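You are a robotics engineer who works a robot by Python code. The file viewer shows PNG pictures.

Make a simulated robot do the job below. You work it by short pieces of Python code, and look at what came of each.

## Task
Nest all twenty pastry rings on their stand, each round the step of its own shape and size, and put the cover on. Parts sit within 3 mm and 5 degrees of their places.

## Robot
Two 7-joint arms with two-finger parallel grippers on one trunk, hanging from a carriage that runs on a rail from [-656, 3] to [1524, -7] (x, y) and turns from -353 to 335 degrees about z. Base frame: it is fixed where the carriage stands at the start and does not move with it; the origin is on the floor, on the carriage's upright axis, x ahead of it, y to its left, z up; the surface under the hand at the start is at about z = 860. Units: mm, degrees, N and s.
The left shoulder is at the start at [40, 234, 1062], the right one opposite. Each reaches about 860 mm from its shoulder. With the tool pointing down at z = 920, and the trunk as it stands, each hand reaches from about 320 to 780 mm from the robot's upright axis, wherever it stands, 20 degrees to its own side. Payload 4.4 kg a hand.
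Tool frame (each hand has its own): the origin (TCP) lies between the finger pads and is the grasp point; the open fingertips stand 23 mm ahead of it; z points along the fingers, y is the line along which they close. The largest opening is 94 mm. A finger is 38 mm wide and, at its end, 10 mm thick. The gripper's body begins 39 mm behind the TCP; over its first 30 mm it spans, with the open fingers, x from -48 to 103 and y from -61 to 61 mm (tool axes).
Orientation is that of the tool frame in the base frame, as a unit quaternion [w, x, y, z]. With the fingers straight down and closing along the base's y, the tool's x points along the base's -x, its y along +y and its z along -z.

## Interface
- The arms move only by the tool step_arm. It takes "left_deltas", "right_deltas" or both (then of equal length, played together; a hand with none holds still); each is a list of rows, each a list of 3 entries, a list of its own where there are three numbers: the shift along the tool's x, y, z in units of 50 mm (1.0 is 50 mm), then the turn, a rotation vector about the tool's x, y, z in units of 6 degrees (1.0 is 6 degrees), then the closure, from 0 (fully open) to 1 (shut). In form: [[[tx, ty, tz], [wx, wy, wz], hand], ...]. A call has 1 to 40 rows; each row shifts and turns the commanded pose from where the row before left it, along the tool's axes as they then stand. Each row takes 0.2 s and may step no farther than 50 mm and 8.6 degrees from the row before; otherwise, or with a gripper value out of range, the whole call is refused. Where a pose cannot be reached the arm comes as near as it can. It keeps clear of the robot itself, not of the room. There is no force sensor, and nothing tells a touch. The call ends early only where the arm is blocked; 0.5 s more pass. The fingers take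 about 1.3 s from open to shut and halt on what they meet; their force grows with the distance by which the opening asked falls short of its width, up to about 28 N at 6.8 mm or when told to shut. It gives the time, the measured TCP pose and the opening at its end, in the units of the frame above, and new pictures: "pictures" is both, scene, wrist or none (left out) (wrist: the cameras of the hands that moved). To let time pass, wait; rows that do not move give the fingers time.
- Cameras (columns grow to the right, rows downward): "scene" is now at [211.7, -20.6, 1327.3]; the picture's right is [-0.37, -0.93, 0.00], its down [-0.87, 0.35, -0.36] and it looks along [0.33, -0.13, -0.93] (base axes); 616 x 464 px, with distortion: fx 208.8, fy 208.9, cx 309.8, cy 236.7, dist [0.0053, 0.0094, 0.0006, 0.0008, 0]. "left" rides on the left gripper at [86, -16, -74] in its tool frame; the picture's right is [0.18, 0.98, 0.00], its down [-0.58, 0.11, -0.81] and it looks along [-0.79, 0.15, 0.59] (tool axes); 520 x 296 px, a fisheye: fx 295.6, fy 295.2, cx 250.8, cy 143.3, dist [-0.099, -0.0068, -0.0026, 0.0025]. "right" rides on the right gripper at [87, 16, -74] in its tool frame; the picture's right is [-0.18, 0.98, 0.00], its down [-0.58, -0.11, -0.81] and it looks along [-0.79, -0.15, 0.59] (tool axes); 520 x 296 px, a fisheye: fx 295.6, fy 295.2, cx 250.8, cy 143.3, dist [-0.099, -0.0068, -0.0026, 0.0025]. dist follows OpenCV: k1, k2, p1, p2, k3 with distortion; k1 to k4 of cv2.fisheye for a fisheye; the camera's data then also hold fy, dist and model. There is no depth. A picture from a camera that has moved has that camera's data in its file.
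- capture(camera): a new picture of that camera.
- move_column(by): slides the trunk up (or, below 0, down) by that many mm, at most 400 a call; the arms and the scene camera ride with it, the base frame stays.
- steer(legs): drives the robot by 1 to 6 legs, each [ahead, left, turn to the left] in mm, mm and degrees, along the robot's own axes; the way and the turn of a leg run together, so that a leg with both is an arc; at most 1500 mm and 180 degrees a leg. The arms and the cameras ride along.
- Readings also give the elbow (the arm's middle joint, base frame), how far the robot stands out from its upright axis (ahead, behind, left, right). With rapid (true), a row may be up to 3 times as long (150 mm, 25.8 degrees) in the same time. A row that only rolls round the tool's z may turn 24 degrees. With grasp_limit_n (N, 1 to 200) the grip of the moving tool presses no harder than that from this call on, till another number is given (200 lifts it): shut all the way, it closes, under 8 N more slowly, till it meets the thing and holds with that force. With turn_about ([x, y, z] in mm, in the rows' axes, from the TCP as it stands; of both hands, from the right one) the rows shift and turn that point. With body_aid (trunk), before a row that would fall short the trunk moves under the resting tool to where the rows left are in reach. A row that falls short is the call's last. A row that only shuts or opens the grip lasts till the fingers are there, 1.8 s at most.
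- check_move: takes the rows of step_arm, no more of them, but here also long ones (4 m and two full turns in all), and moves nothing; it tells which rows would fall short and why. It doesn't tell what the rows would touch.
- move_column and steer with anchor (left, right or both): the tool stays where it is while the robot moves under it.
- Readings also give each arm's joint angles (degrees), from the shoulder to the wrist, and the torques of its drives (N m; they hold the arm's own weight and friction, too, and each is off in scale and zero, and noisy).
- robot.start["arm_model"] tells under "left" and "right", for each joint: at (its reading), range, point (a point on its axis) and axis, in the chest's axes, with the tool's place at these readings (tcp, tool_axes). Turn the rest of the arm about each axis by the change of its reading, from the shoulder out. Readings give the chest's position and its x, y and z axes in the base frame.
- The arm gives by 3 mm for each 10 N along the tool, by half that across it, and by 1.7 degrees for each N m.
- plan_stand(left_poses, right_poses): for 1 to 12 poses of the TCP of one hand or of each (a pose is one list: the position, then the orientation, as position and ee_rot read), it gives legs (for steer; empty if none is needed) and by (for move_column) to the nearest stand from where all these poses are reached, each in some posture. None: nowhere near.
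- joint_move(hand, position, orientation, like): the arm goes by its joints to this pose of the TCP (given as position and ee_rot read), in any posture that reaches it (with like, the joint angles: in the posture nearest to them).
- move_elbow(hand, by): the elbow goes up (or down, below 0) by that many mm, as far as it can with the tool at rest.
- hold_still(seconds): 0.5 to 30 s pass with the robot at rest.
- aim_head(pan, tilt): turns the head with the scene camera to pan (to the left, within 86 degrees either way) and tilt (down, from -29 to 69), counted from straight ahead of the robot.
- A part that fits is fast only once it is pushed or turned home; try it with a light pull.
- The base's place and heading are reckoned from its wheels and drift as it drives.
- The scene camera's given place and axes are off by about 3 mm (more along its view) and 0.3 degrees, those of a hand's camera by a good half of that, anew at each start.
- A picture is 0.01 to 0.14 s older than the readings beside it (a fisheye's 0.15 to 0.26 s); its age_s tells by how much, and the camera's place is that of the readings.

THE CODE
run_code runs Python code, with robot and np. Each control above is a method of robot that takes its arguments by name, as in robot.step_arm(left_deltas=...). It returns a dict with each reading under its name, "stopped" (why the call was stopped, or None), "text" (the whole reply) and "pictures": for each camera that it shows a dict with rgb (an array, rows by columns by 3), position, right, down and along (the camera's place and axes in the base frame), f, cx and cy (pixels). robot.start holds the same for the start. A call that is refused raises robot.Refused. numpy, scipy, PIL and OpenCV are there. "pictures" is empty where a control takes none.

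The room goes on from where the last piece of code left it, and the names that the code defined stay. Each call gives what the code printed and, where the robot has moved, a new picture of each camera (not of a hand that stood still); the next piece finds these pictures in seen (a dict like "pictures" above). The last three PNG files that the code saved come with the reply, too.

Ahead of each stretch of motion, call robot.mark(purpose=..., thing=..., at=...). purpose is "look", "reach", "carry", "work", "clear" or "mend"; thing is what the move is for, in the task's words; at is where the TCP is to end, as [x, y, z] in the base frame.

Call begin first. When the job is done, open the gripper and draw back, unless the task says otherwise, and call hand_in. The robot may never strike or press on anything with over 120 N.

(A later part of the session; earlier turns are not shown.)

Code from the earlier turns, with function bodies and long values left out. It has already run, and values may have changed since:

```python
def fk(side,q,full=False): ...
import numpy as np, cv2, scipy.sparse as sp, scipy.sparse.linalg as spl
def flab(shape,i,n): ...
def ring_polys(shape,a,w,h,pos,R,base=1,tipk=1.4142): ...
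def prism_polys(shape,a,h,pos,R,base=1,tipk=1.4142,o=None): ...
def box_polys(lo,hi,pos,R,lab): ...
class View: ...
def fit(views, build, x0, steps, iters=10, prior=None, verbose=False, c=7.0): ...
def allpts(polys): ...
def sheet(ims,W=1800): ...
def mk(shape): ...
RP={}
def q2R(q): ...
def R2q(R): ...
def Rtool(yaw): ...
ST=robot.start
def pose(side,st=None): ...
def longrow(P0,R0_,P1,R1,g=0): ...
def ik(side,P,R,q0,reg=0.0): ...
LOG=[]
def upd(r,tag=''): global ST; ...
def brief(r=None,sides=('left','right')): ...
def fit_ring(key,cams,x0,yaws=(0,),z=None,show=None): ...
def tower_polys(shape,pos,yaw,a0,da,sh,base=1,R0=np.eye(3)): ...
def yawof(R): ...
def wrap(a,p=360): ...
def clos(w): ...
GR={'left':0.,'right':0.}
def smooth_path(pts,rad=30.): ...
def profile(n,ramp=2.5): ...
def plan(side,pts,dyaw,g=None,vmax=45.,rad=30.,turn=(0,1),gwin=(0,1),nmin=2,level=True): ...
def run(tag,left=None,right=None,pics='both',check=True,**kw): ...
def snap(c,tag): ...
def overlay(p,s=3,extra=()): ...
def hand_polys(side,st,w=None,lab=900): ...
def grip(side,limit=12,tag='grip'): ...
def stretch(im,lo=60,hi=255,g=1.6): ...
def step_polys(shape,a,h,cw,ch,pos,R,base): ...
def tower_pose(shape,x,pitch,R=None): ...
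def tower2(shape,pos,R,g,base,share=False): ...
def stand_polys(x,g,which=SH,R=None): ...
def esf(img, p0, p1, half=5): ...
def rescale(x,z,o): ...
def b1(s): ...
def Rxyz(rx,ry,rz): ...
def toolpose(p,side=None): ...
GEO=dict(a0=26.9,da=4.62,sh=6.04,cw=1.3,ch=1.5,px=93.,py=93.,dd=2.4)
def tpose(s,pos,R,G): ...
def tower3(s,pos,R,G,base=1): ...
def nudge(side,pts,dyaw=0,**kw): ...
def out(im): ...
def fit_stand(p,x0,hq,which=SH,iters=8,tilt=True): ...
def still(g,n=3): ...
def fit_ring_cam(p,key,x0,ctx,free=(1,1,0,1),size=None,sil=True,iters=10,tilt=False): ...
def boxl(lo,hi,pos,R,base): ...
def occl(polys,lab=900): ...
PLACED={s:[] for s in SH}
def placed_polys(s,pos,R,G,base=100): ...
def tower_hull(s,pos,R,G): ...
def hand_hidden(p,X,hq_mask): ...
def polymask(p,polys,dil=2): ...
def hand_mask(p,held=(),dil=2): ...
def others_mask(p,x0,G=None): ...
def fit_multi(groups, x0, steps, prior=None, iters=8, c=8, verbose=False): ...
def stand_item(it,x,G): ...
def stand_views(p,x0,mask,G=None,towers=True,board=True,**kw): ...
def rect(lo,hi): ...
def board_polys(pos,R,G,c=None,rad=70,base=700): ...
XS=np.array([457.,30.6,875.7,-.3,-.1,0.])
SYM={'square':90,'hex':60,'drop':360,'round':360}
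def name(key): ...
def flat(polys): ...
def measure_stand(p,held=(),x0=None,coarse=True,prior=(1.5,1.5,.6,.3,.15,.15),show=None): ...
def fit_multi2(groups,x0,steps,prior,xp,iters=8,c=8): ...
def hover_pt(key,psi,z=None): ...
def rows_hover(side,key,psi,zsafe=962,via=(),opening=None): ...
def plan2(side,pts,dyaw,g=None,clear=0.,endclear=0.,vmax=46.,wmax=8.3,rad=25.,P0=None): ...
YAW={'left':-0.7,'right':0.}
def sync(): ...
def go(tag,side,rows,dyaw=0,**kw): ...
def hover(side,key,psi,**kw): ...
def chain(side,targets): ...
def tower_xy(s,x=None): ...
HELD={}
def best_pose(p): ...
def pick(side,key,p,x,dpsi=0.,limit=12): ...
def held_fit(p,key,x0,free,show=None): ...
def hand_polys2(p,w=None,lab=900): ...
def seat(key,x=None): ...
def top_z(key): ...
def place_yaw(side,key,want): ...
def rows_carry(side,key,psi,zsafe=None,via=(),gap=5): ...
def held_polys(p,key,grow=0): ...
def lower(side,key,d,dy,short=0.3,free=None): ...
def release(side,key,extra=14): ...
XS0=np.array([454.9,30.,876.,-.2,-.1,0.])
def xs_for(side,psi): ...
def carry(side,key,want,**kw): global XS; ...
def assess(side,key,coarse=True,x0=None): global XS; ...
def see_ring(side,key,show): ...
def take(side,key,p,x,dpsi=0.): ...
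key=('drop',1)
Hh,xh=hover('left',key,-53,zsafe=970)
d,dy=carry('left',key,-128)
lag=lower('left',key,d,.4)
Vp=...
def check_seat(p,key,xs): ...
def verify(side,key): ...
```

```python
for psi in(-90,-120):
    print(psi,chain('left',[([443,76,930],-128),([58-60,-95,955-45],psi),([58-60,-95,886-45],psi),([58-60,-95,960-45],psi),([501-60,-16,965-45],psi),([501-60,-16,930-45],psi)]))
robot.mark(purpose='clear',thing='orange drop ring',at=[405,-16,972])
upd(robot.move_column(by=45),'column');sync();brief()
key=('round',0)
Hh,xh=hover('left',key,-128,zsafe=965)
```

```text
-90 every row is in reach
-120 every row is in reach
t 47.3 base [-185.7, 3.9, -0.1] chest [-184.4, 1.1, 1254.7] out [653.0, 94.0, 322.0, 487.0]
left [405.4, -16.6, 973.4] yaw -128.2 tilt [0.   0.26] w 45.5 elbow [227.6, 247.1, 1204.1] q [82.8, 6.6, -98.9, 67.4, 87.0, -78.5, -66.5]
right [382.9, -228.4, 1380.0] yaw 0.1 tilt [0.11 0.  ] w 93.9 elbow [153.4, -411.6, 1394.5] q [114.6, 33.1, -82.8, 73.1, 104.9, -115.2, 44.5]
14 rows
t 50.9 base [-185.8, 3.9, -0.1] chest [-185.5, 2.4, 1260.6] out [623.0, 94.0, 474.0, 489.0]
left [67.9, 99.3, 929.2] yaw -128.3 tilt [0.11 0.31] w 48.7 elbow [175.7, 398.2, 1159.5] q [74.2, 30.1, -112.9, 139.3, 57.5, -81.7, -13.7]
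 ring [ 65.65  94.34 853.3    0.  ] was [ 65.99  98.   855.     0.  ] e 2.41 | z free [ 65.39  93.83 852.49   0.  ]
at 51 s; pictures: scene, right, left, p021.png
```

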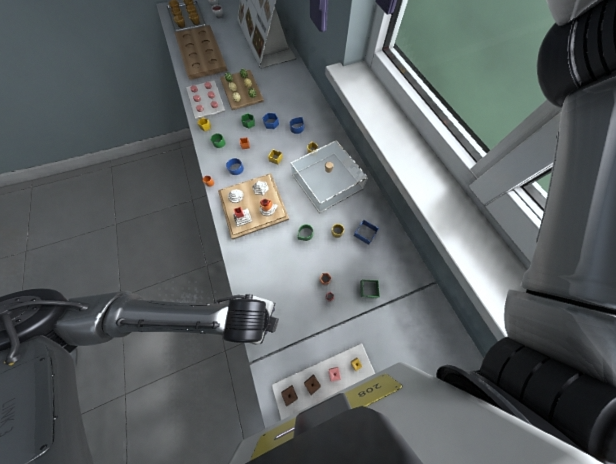

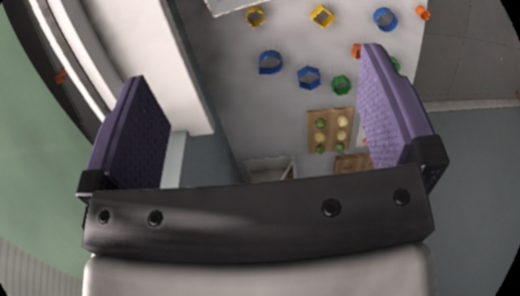

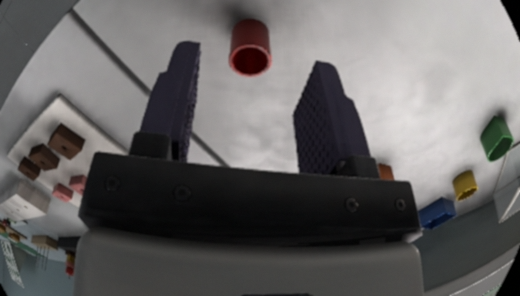

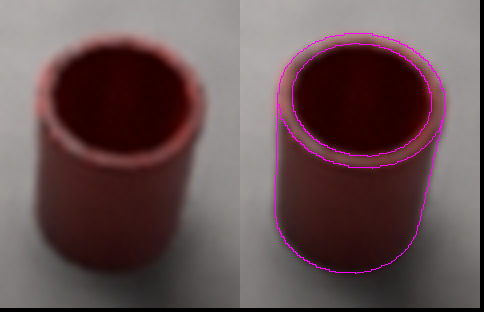

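```python
for k2 in RP:
    if k2!=key:RP[k2][1]-=2
Gp=take('left',key,Hh,xh)
XS=xs_for('left',-128);S,_=seat(key);robot.mark(purpose='carry',thing=name(key),at=[float(S[0]),float(S[1]),float(S[2]+33)])
P=pose('left')[0];rows=plan2('left',[[P[0],P[1],935],[330,S[1],975],[S[0]-62,S[1],975]],0,clear=25,rad=38)
go('carry',"left",rows);r=upd(robot.steer(legs=[[60,0,0]]),'steer');sync();brief()
d,dy=carry('left',key,-128,zsafe=pose('left')[0][2])
```

```text
t 53.9 base [-185.8, 3.9, -0.1] chest [-185.4, 2.4, 1260.7] out [623.0, 94.0, 469.0, 489.0]
left [62.8, 96.1, 887.3] yaw -128.3 tilt [-0.15  0.31] w 21.7 elbow [168.6, 393.1, 1125.3] q [69.5, 29.1, -116.0, 135.0, 51.4, -79.7, -14.4]
 held [ 63.16  93.04 853.09   0.     0.     0.  ] tool [-1.62 -0.53 33.79] rel yaw 128.17 e 2.54
 held [ 62.28  91.25 851.19   0.     0.     0.  ] tool [-3.58 -0.1  35.69] rel yaw 128.17 e 2.04
t 58.3 base [-124.7, -0.5, -0.2] chest [-124.6, -0.0, 1257.3] out [686.0, 94.0, 382.0, 490.0]
left [498.4, 72.5, 975.1] yaw -128.2 tilt [-0.05  0.1 ] w 21.7 elbow [280.4, 303.3, 1209.7] q [83.2, 15.6, -99.1, 67.4, 88.0, -77.5, -75.6]
right [442.4, -230.8, 1379.2] yaw -0.0 tilt [0. 0.] w 93.9 elbow [214.4, -413.2, 1395.6] q [114.4, 33.4, -82.9, 73.4, 104.8, -115.0, 44.6]
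6 rows, psi -128.0
t 60.3 base [-124.4, -0.5, -0.2] chest [-124.1, 0.3, 1257.3] out [688.0, 94.0, 380.0, 489.0]
left [500.5, 77.9, 945.3] yaw -128.2 tilt [-0.05  0.1 ] w 21.7 elbow [276.7, 302.8, 1192.5] q [80.5, 15.2, -99.4, 65.0, 86.5, -75.4, -77.1]
 held [ 500.18   74.73  910.8  -128.21    0.      0.  ] tool [-2.25 -0.18 34.74] rel yaw 0.00 e 2.85
 stand [451.08  28.72 875.81  -0.1    0.08  -0.14] sd [0.03 0.03 0.06 0.02] e 3.59 coarse [451.37  28.72 876.1    0.03]
 to seat [ -2.26   0.53 -10.71] dyaw 0.00  (by this picture alone: [ -2.58   0.34 -10.71] 0.00)
at 60 s; pictures: scene, right, left, p022.png, p023.png
```

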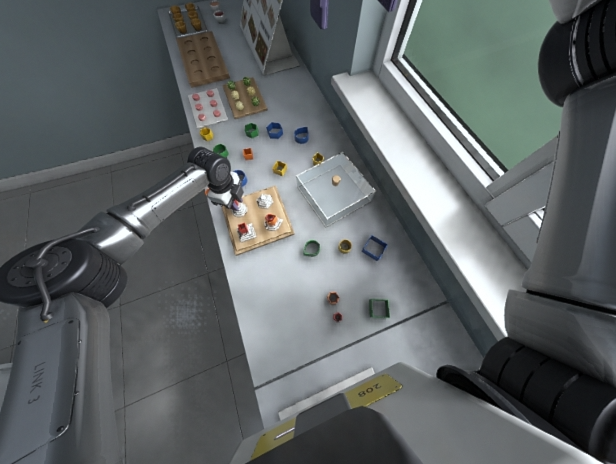

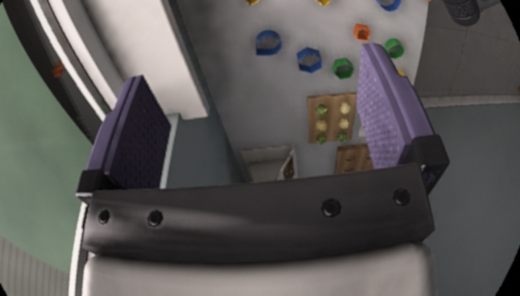

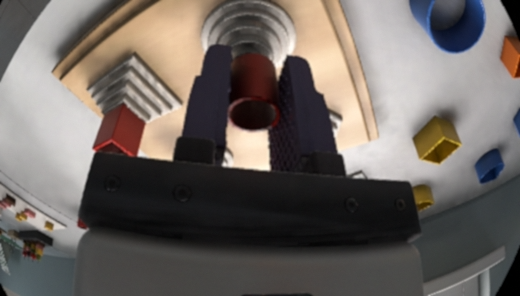

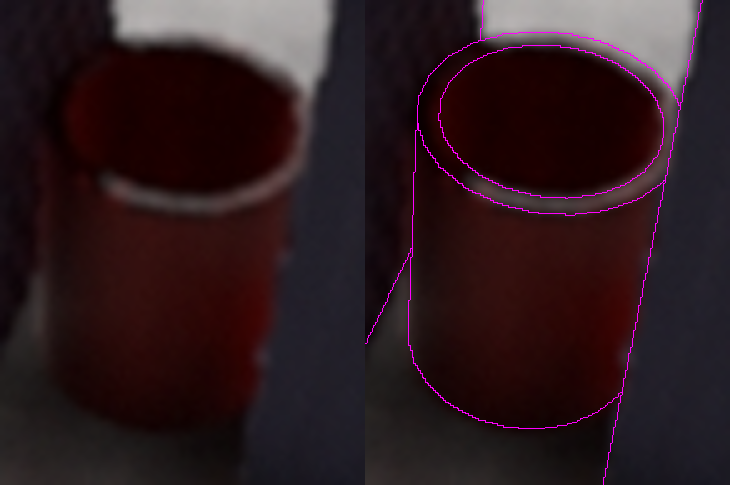

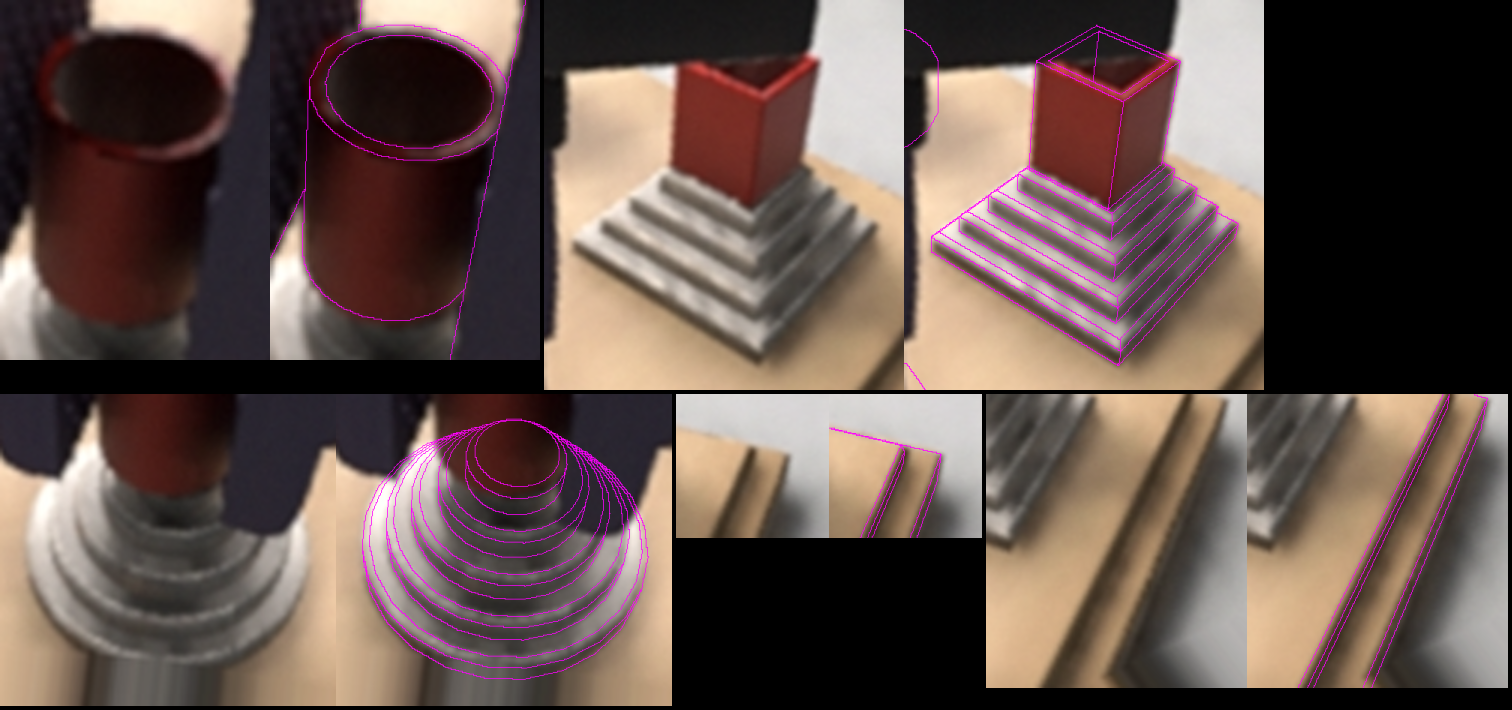

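```python
HELD['left']['t']=np.array([-1.8,-.4,34.2])
lag=lower('left',key,[-2.76,0.1,-11.2],0)
if lag<2: Vp=release('left',key)
```

```text
asked [ -2.76   0.1  -10.9 ] moved [-0.4  0.9 -5.4] torque change [-4.35 -0.53 -2.55  0.28 -0.08  0.88  0.09]
at 61 s; pictures: scene, left
```

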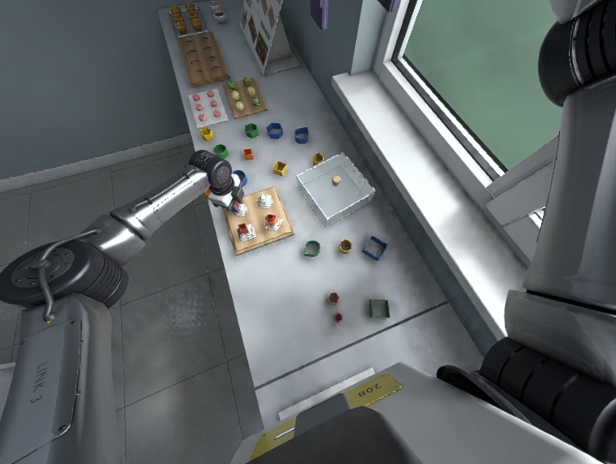

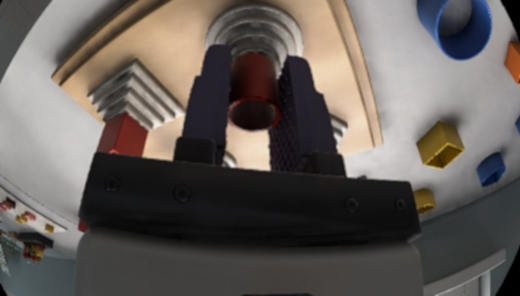

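```python
brief(sides=['left'])
d,dy=assess('left',key)
for t_,s_ in LOG[-3:]:print(t_,s_['left_position'],s_['left_ee_rot'],s_['chest position'],s_['left_joint angles'],s_['left_joint torques'],fk('left',s_['left_joint angles'])[0])
```

```text
t 61.4 base [-124.4, -0.5, -0.2] chest [-124.0, 1.7, 1257.4] out [686.0, 94.0, 381.0, 489.0]
left [500.1, 78.8, 939.9] yaw -128.2 tilt [0.1  0.05] w 21.7 elbow [280.3, 303.0, 1185.7] q [79.8, 15.3, -99.4, 65.3, 85.9, -74.9, -76.9]
 held [ 499.23   76.86  905.64 -128.19    0.      0.  ] tool [-1.1  -0.23 34.2 ] rel yaw 0.00 e 2.77
 stand [451.99  27.72 876.2   -0.1   -0.06  -0.14] sd [0.03 0.03 0.05 0.02] e 3.04 coarse [452.52  27.73 876.58  -0.04]
 to seat [-0.16 -2.34 -5.26] dyaw 0.00  (by this picture alone: [-0.73 -2.79 -5.26] 0.00)
steer [498.4, 72.5, 975.1] [-0.001, 0.9, 0.437, 0.0] [-124.6, -0.0, 1257.3] [83.2, 15.6, -99.1, 67.4, 88.0, -77.5, -75.6] [21.07, -1.12, 10.1, 0.2, -0.12, 0.07, -0.07] [ 623.83   72.55 -282.57]
carry red round ring [500.5, 77.9, 945.3] [-0.001, 0.9, 0.437, 0.0] [-124.1, 0.3, 1257.3] [80.5, 15.2, -99.4, 65.0, 86.5, -75.4, -77.1] [20.93, -0.81, 10.11, -0.27, -0.04, -0.21, -0.12] [ 625.97   77.96 -311.9 ]
lower red round ring [500.1, 78.8, 939.9] [0.0, 0.9, 0.437, 0.001] [-124.0, 1.7, 1257.4] [79.8, 15.3, -99.4, 65.3, 85.9, -74.9, -76.9] [16.58, -1.34, 7.56, 0.01, -0.12, 0.67, -0.03] [ 623.21   77.59 -319.02]
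at 61 s; pictures: p024.png
```

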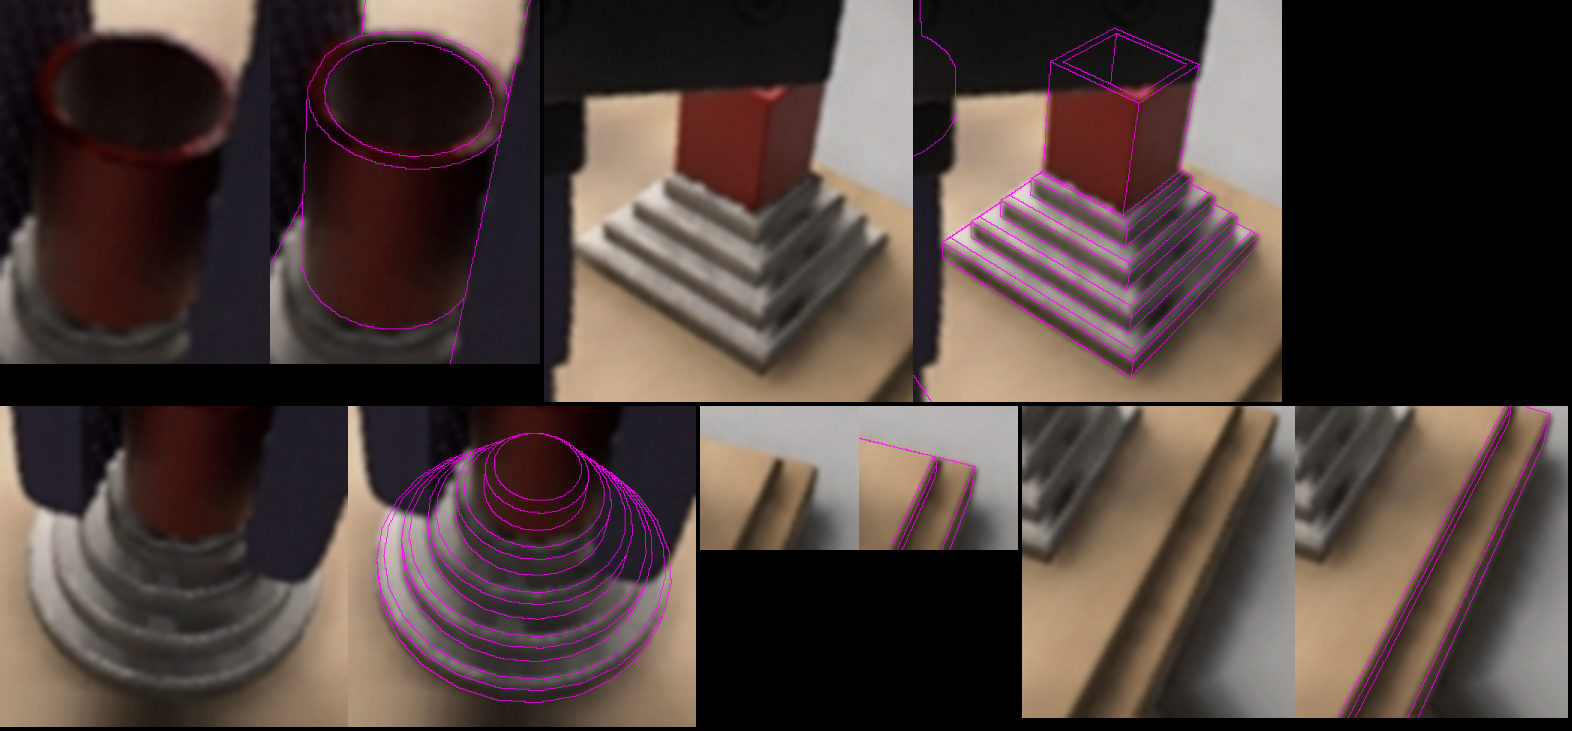

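```python
def relrows(side,ds,dys=None):
    R=Rtool(YAW[side]);return [[[float(a) for a in R.T@np.array(d_,float)/50],[0,0,float(-(dys[i] if dys else 0)/6)],GR[side]] for i,d_ in enumerate(ds)]
robot.mark(purpose='mend',thing=name(key),at=[499.5,76.5,934.5])
go('slide in','left',relrows('left',[[-.2,-1.0,2.5],[-.2,-1.2,0],[0,0,-1.2],[0,0,-1.2]])+still(GR['left'],2),check=False);brief(sides=['left']);print(ST['left_joint torques'])
d,dy=assess('left',key)
```

```text
t 62.7 base [-124.4, -0.5, -0.2] chest [-125.4, 0.6, 1256.4] out [685.0, 94.0, 379.0, 490.0]
left [498.0, 76.8, 935.5] yaw -128.2 tilt [0.1  0.05] w 21.7 elbow [276.3, 301.1, 1183.8] q [79.5, 15.1, -99.4, 65.2, 85.6, -74.7, -76.7]
[20.19, -0.61, 9.34, 0.15, -0.06, -0.7, -0.08]
 held [ 499.33   72.99  900.71 -128.22    0.      0.  ] tool [-1.16  0.18 34.2 ] rel yaw 0.00 e 2.69
 stand [452.85  27.15 875.49  -0.15  -0.04  -0.06] sd [0.02 0.03 0.05 0.02] e 3.11 coarse [453.28  27.25 875.82  -0.02]
 to seat [ 0.92  0.6  -1.1 ] dyaw 0.00  (by this picture alone: [ 0.07  0.46 -1.1 ] 0.00)
at 63 s; pictures: scene, left, p025.png
```

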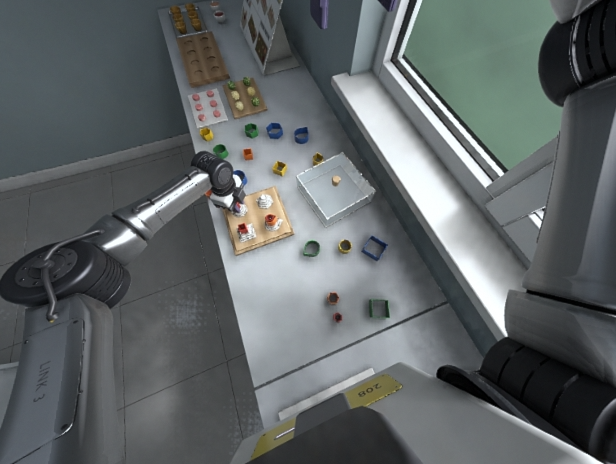

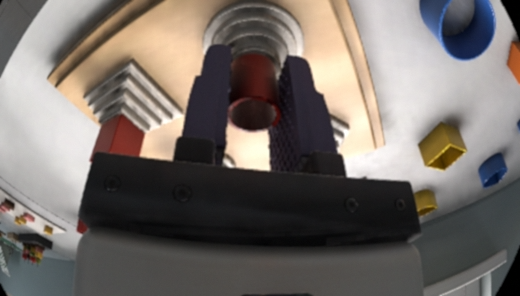

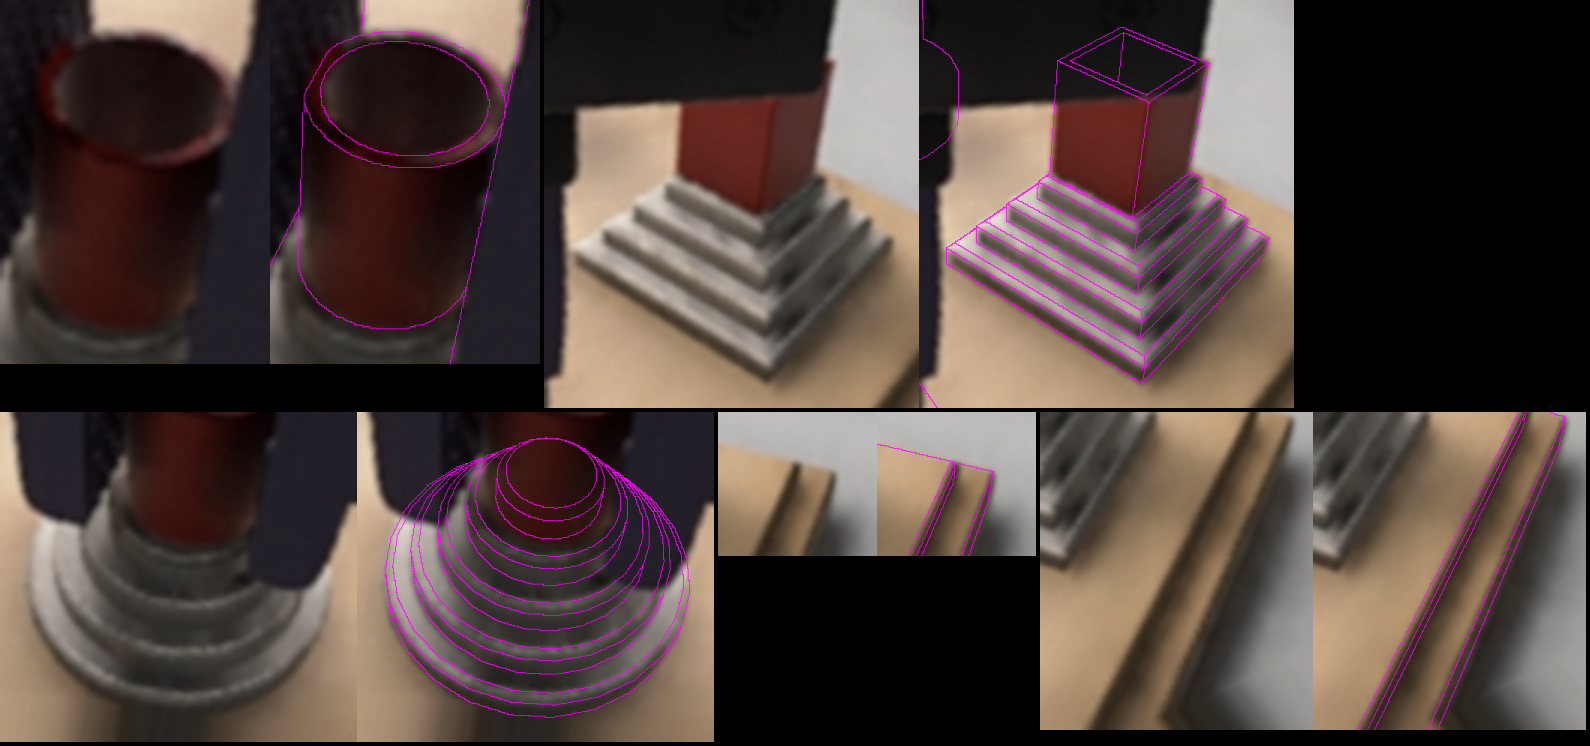

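```python
Vp=release('left',key)
def rows_carry(side,key,psi,zsafe=None,via=(),gap=4.5,drop=22):
    P,R=pose(side);t=HELD[side]['t'];S,_=seat(key);T=np.r_[S[:2]-(Rtool(psi)@t)[:2],top_z(key)+gap+t[2]]
    zs=zsafe or max(T[2]+drop+6,972);pts=([[P[0],P[1],min(zs,P[2]+60)]] if P[2]<zs-40 else [])+list(via)+[[T[0],T[1],zs],[T[0],T[1],T[2]+drop-8],T]
    return plan2(side,pts,psi-YAW[side],clear=min(30,max(0,zs-P[2]-40)),endclear=drop-4,rad=38)+still(GR[side])
```

```text
stand [450.68  28.45 875.72  -0.2   -0.29  -0.09] sd [0.03 0.03 0.06 0.02] e 3.15 coarse [451.07  28.6  875.5   -0.02]
 seat check: off [-0.29 -0.48  0.  ] yaw 0.00 e 3.11 | free [-0.37 -0.86 -0.03] tilt [-0.84 -0.  ] e 2.99 | seat in tool [-0.31  1.58 33.74] held [-1.8 -0.4 34.2]
at 64 s; pictures: scene, left, p026.png
```

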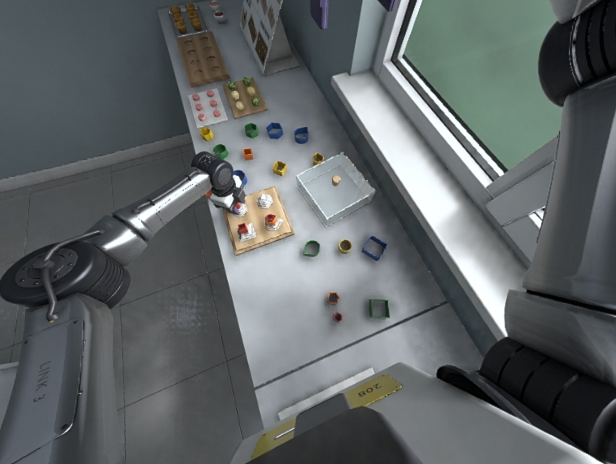

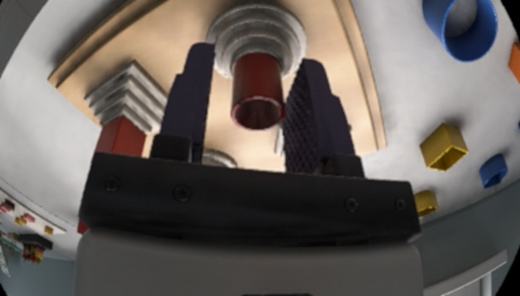

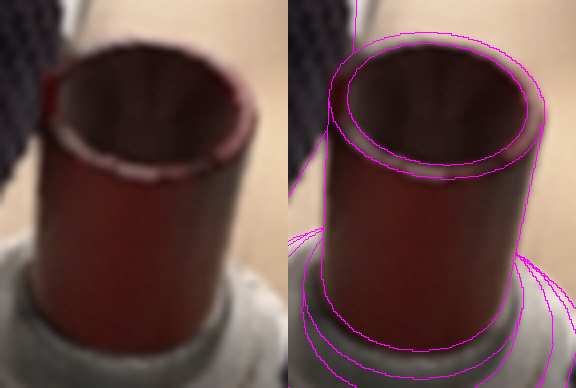

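```python
key=('hex',0);print(RP[key],RP['hex',1])
for psi,pl in((-120,-150),(-120,-90),(-120,-210)):
    print(psi,pl,chain('left',[([499,76,975],-128),([58,-97,965],psi),([58,-97,886],psi),([58,-97,965],psi),([500,-17,975],pl),([500,-17,925],pl)]))
```

```text
[ 59.5  -97.72 855.    -2.51] [ 113.84 -106.69  855.     43.8 ]
-120 -150 every row is in reach
-120 -90 every row is in reach
-120 -210 every row is in reach
at 64 s; pictures: scene
```

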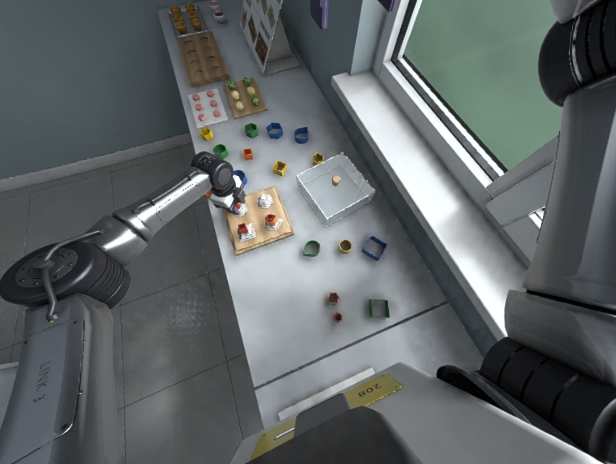

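```python
RP['hex',0][:]=[57,-96.5,855,-.5]
print(chain('left',[([499,76,975],-128),([58,-97,965],-210),([58,-97,886],-210),([58,-97,965],-210),([500,-17,975],-180),([500,-17,925],-180)]))
Hh,xh=hover('left',key,-210.5,zsafe=970)
```

```text
every row is in reach
18 rows
t 67.2 base [-124.4, -0.5, -0.2] chest [-124.9, 1.5, 1261.0] out [623.0, 94.0, 301.0, 491.0]
left [58.1, -96.9, 931.2] yaw 149.7 tilt [0.14 0.08] w 48.1 elbow [266.1, 143.1, 1167.6] q [77.1, -10.0, -114.1, 121.6, 67.3, -79.1, -73.6]
 ring [ 55.43 -95.45 853.3   -0.58] was [ 57.  -96.5 855.   -0.5] e 2.37 | z free [ 54.11 -94.99 851.16  -0.84]
at 67 s; pictures: scene, left, p027.png
```

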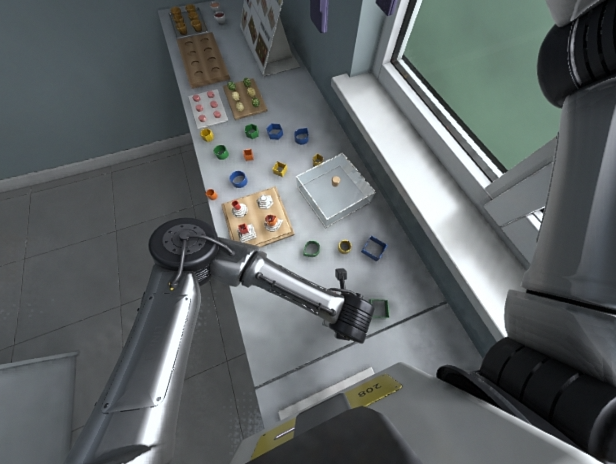

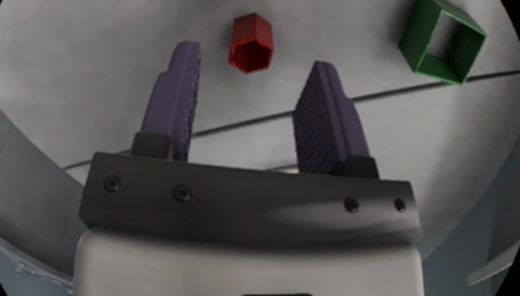

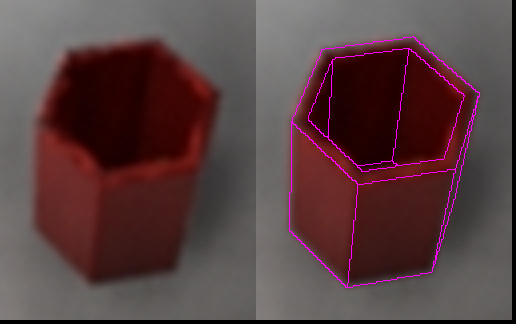

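```python
RYOFF={'left':.3,'right':0.}
def align(side,key,p,x):
    if key[0] in('round','drop'):return 0.
    return wrap(x[3]+(30 if key[0]=='hex' else 0)-RYOFF[side]-yawof(toolpose(p)[1]),SYM[key[0]])
XS0[:2]=[453.3,30.]
Gp=take('left',key,Hh,xh,align('left',key,Hh,xh))
d,dy=carry('left',key,-180)
```

```text
t 70.4 base [-124.4, -0.5, -0.2] chest [-124.9, 1.6, 1261.0] out [623.0, 94.0, 301.0, 491.0]
left [57.0, -94.2, 886.8] yaw 148.8 tilt [0.14 0.08] w 21.9 elbow [260.1, 141.3, 1141.4] q [73.3, -10.2, -119.6, 117.8, 62.3, -76.0, -75.3]
 held [ 53.48 -95.01 852.82  -1.33   0.     0.  ] tool [-1.85 -0.14 33.02] rel yaw 29.78 e 1.82
 held [ 54.21 -95.27 853.58  -1.28   0.     0.  ] tool [-1.09 -0.3  32.27] rel yaw 29.83 e 1.74
17 rows, psi -180.0
t 74.0 base [-124.4, -0.5, -0.2] chest [-124.5, 1.0, 1260.5] out [739.0, 94.0, 297.0, 490.0]
left [499.2, -17.7, 943.5] yaw -179.9 tilt [-0.11  0.11] w 21.9 elbow [283.7, 214.0, 1194.7] q [81.1, 1.4, -103.1, 53.3, 90.6, -74.2, -126.9]
 held [ 497.57  -18.33  911.41 -329.26    0.      0.  ] tool [-1.46 -0.25 32.64] rel yaw -29.43 e 2.63
 stand [451.41  30.74 877.85  -0.38  -0.13  -0.18] sd [0.03 0.02 0.04 0.02] e 3.43 coarse [451.15  30.88 878.21  -0.32]
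 to seat [-0.03  2.37 -9.2 ] dyaw -0.36  (by this picture alone: [-0.04  2.34 -9.2 ] -1.13)
at 74 s; pictures: scene, left, p028.png, p029.png
```

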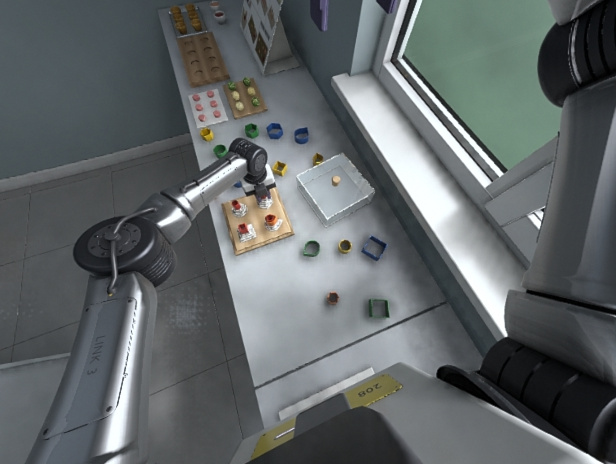

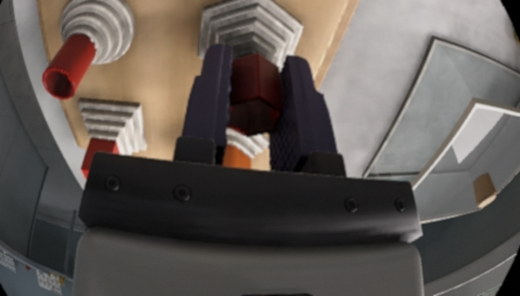

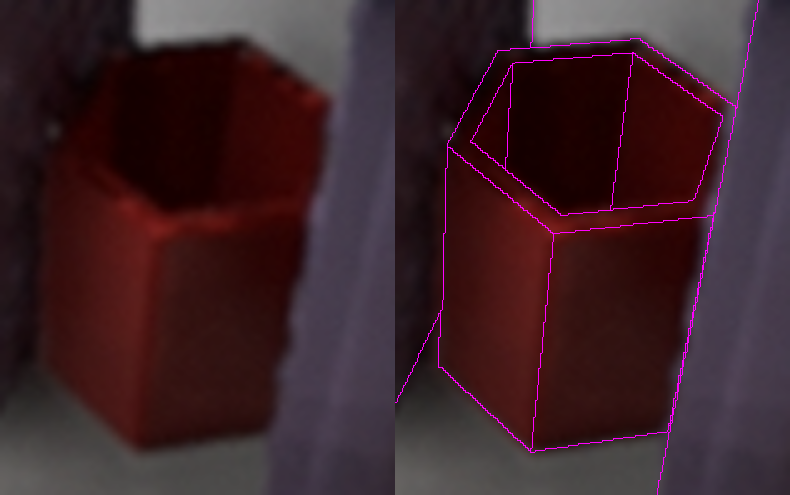

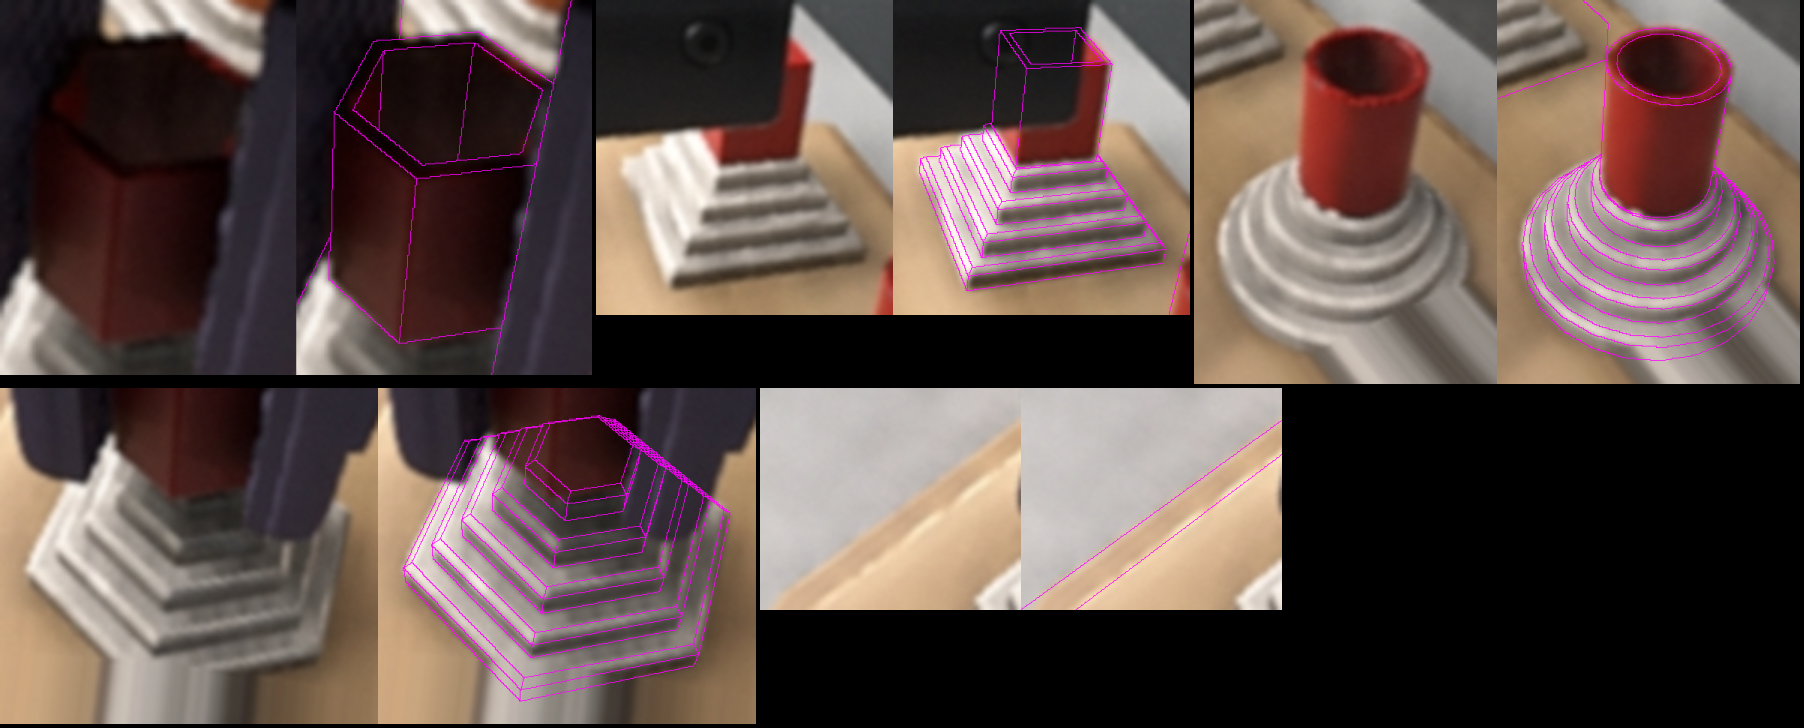

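```python
ERR=[]
def place(side,key,d,dy):
    lag=lower(side,key,d,dy)
    if lag<2.2:
        p=release(side,key);P,R=toolpose(p);S,_=seat(key,p['xs']);e=S-(P+R@HELD[side]['t']);print(' landing error',e);ERR.append((side,key,d,e));return p
    print('NOT DOWN')
Vp=place('left',key,d,-.5)
```

```text
asked [-0.03  2.35 -8.9 ] moved [ -1.7   4.5 -10.3] torque change [-0.46 -0.93 -1.18  0.11 -0.24 -0.04  0.28]
 stand [450.57  31.05 876.67  -0.44  -0.02  -0.23] sd [0.03 0.02 0.03 0.02] e 3.29 coarse [450.2   31.36 876.82  -0.45]
 seat check: off [-0.12  0.47  0.  ] yaw 0.16 e 3.31 | free [-0.27  0.52 -0.34] tilt [ 0.25 -0.53] e 3.21 | seat in tool [ 0.1   0.2  32.46] held [-1.47 -0.22 32.64]
 landing error [ 1.57 -0.43  0.19]
at 76 s; pictures: scene, left, p030.png
```

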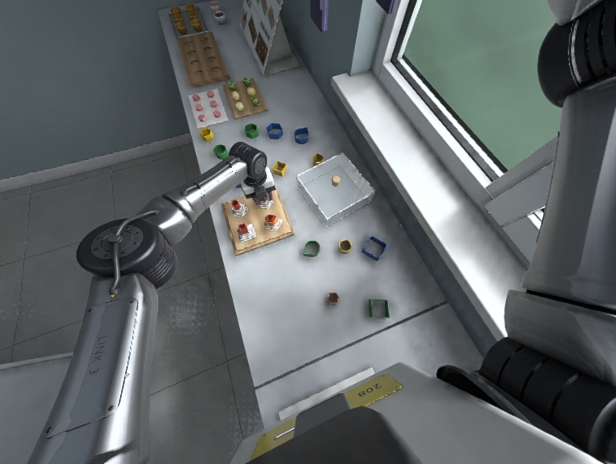

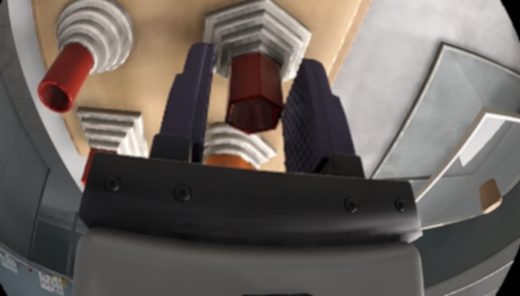

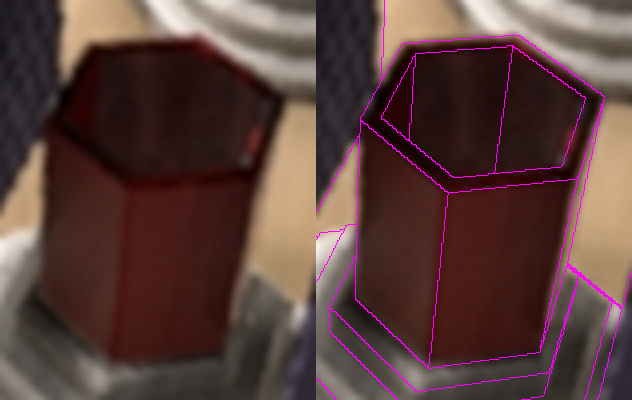

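```python
key=('hex',1);RP[key][:]=[111,-105,855,42]
Hh,xh=hover('left',key,-168,zsafe=970)
P,R=toolpose(Hh);print('in tool',R.T@(xh[:3]-P))
upd(robot.hold_still(seconds=.5),'hold');brief(sides=['left']);sh=[];Hh,xh=see_ring('left',key,sh);P,R=toolpose(Hh);print('in tool',R.T@(xh[:3]-P))
```

```text
16 rows
t 79.4 base [-124.4, -0.5, -0.2] chest [-124.5, 0.9, 1260.9] out [623.0, 94.0, 297.0, 490.0]
left [114.8, -102.7, 930.4] yaw -168.3 tilt [0.1  0.13] w 56.6 elbow [275.2, 168.4, 1172.3] q [78.3, -5.7, -111.5, 115.7, 70.3, -77.5, -42.4]
 ring [ 108.65 -107.25  853.3    40.49] was [ 111. -105.  855.   42.] e 2.73 | z free [ 108.58 -107.27  853.19   40.66]
in tool [-7.56  0.18 76.98]
t 79.9 base [-124.4, -0.5, -0.2] chest [-124.5, 1.0, 1260.9] out [623.0, 94.0, 297.0, 490.0]
left [114.9, -102.6, 930.6] yaw -168.3 tilt [0.1  0.13] w 56.6 elbow [275.2, 168.4, 1172.3] q [78.3, -5.7, -111.5, 115.7, 70.3, -77.5, -42.5]
 ring [ 108.96 -106.96  853.3    40.61] was [ 111. -105.  855.   42.] e 2.64 | z free [ 108.96 -106.96  853.3    40.58]
in tool [-7.35  0.15 77.07]
at 80 s; pictures: scene, left, p031.png
```

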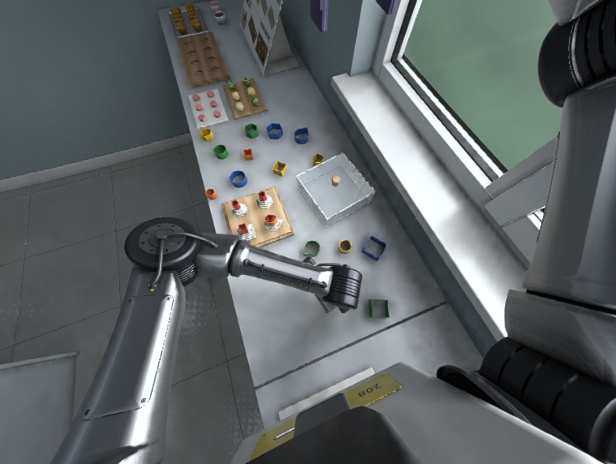

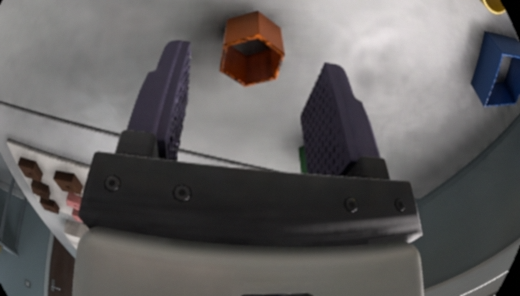

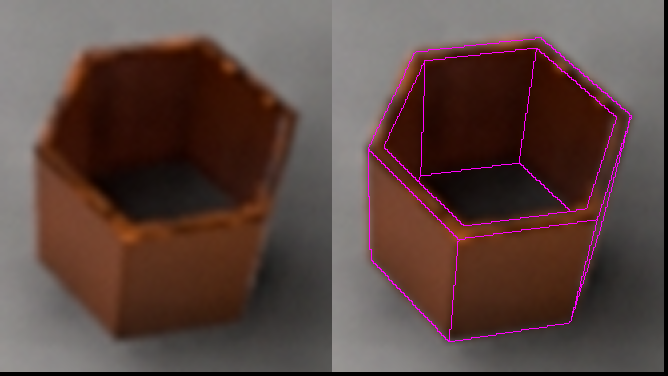

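```python
Gp=take('left',key,Hh,xh,align('left',key,Hh,xh))
d,dy=carry('left',key,-180)
```

```text
t 82.9 base [-124.4, -0.5, -0.2] chest [-124.5, 1.0, 1260.9] out [623.0, 94.0, 298.0, 490.0]
left [105.8, -105.5, 886.9] yaw -169.6 tilt [0.09 0.24] w 30.9 elbow [265.5, 161.9, 1146.7] q [74.2, -6.9, -116.1, 112.1, 65.7, -74.9, -43.7]
 held [ 106.95 -108.32  852.89   40.4     0.      0.  ] tool [-0.37 -0.1  33.19] rel yaw -29.98 e 2.19
 held [ 108.1  -107.94  853.96   40.1     0.      0.  ] tool [ 0.83 -0.27 32.12] rel yaw 29.72 e 2.08
16 rows, psi -180.1
t 86.2 base [-124.4, -0.5, -0.2] chest [-125.5, 0.9, 1256.0] out [739.0, 94.0, 300.0, 489.0]
left [498.4, -15.8, 963.2] yaw -179.8 tilt [0.11 0.  ] w 30.9 elbow [287.5, 221.1, 1208.1] q [83.7, 2.6, -103.3, 56.2, 92.2, -75.1, -125.7]
 held [497.77 -18.3  931.29  29.83   0.     0.  ] tool [ 0.38 -0.29 32.65] rel yaw 29.69 e 3.04
 stand [450.07  29.61 876.47  -0.39  -0.12  -0.06] sd [0.04 0.02 0.05 0.02] e 3.42 coarse [449.84  29.7  876.97  -0.31]
 to seat [ -1.44   1.27 -36.59] dyaw -0.40  (by this picture alone: [ -1.59   1.17 -36.59] -0.23)
at 86 s; pictures: scene, left, p032.png, p033.png
```

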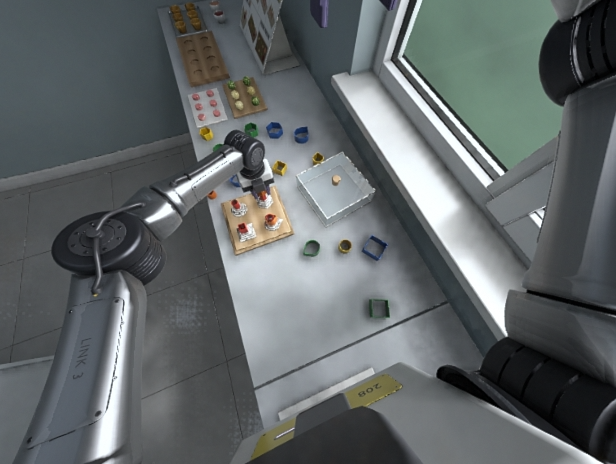

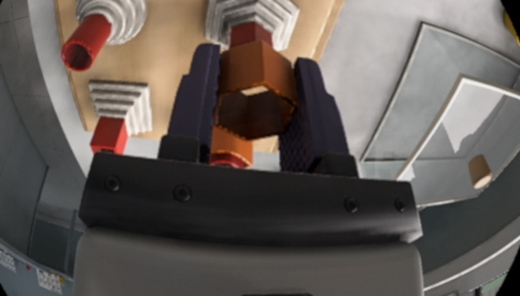

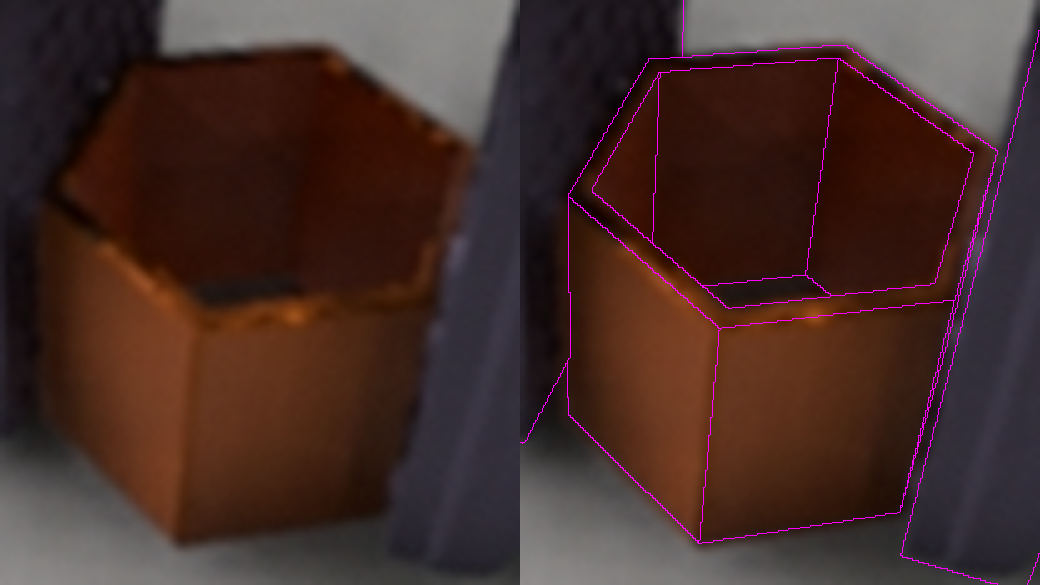

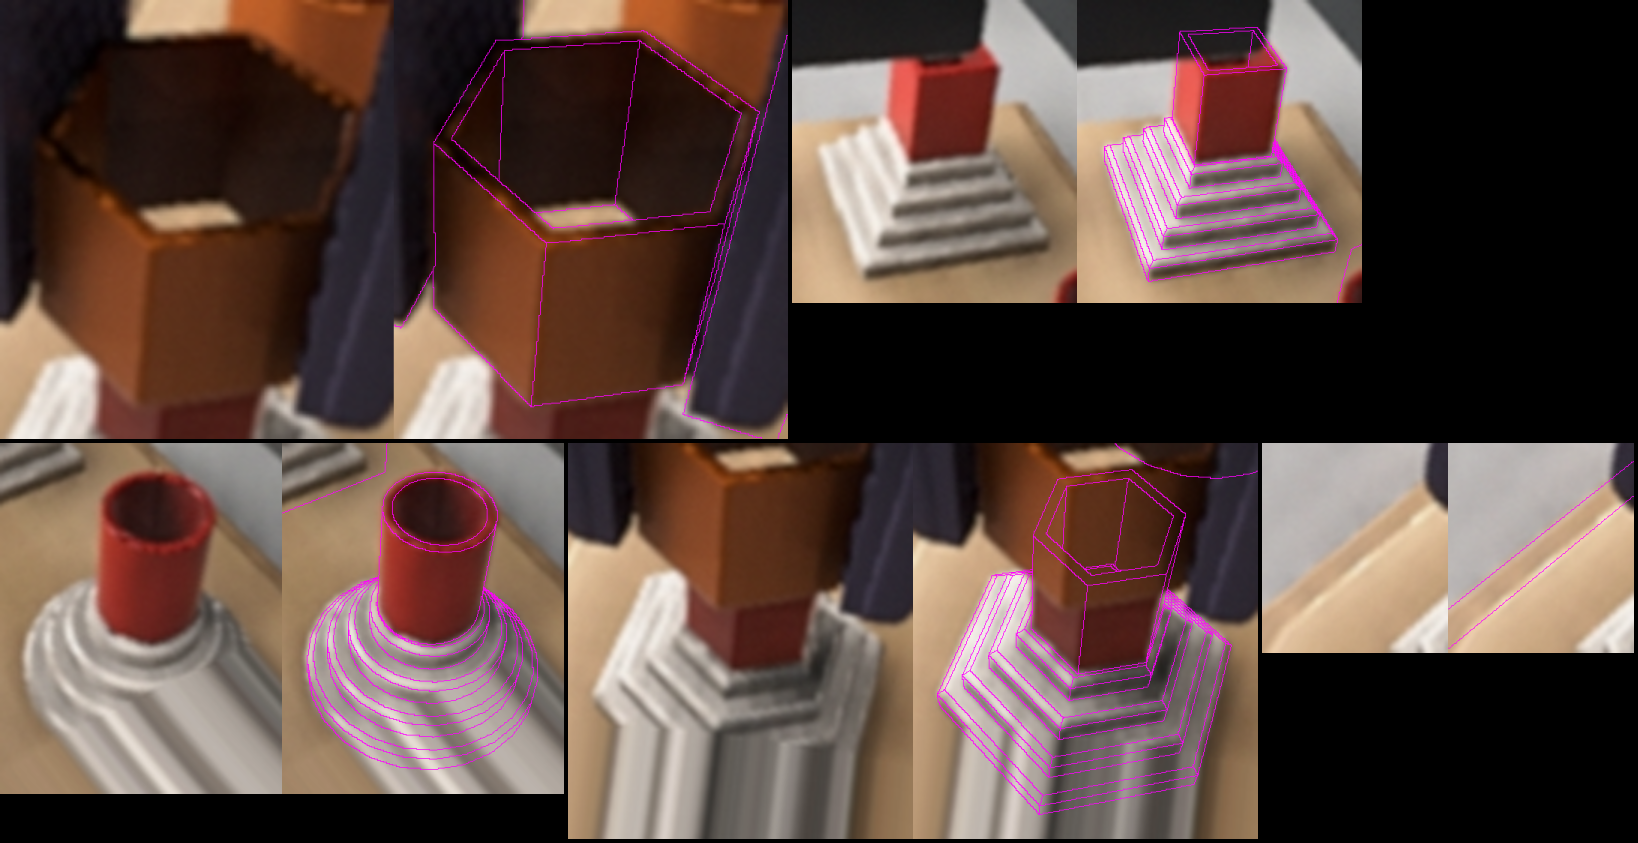

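```python
Vp=place('left',key,d+[.4,0,0],dy)
```

```text
asked [ -1.11   1.22 -36.29] moved [ -1.3   0.6 -33.3] torque change [-3.66  0.09 -3.38  0.05 -0.2   0.85  0.02]
NOT DOWN
at 88 s; pictures: scene, left
```

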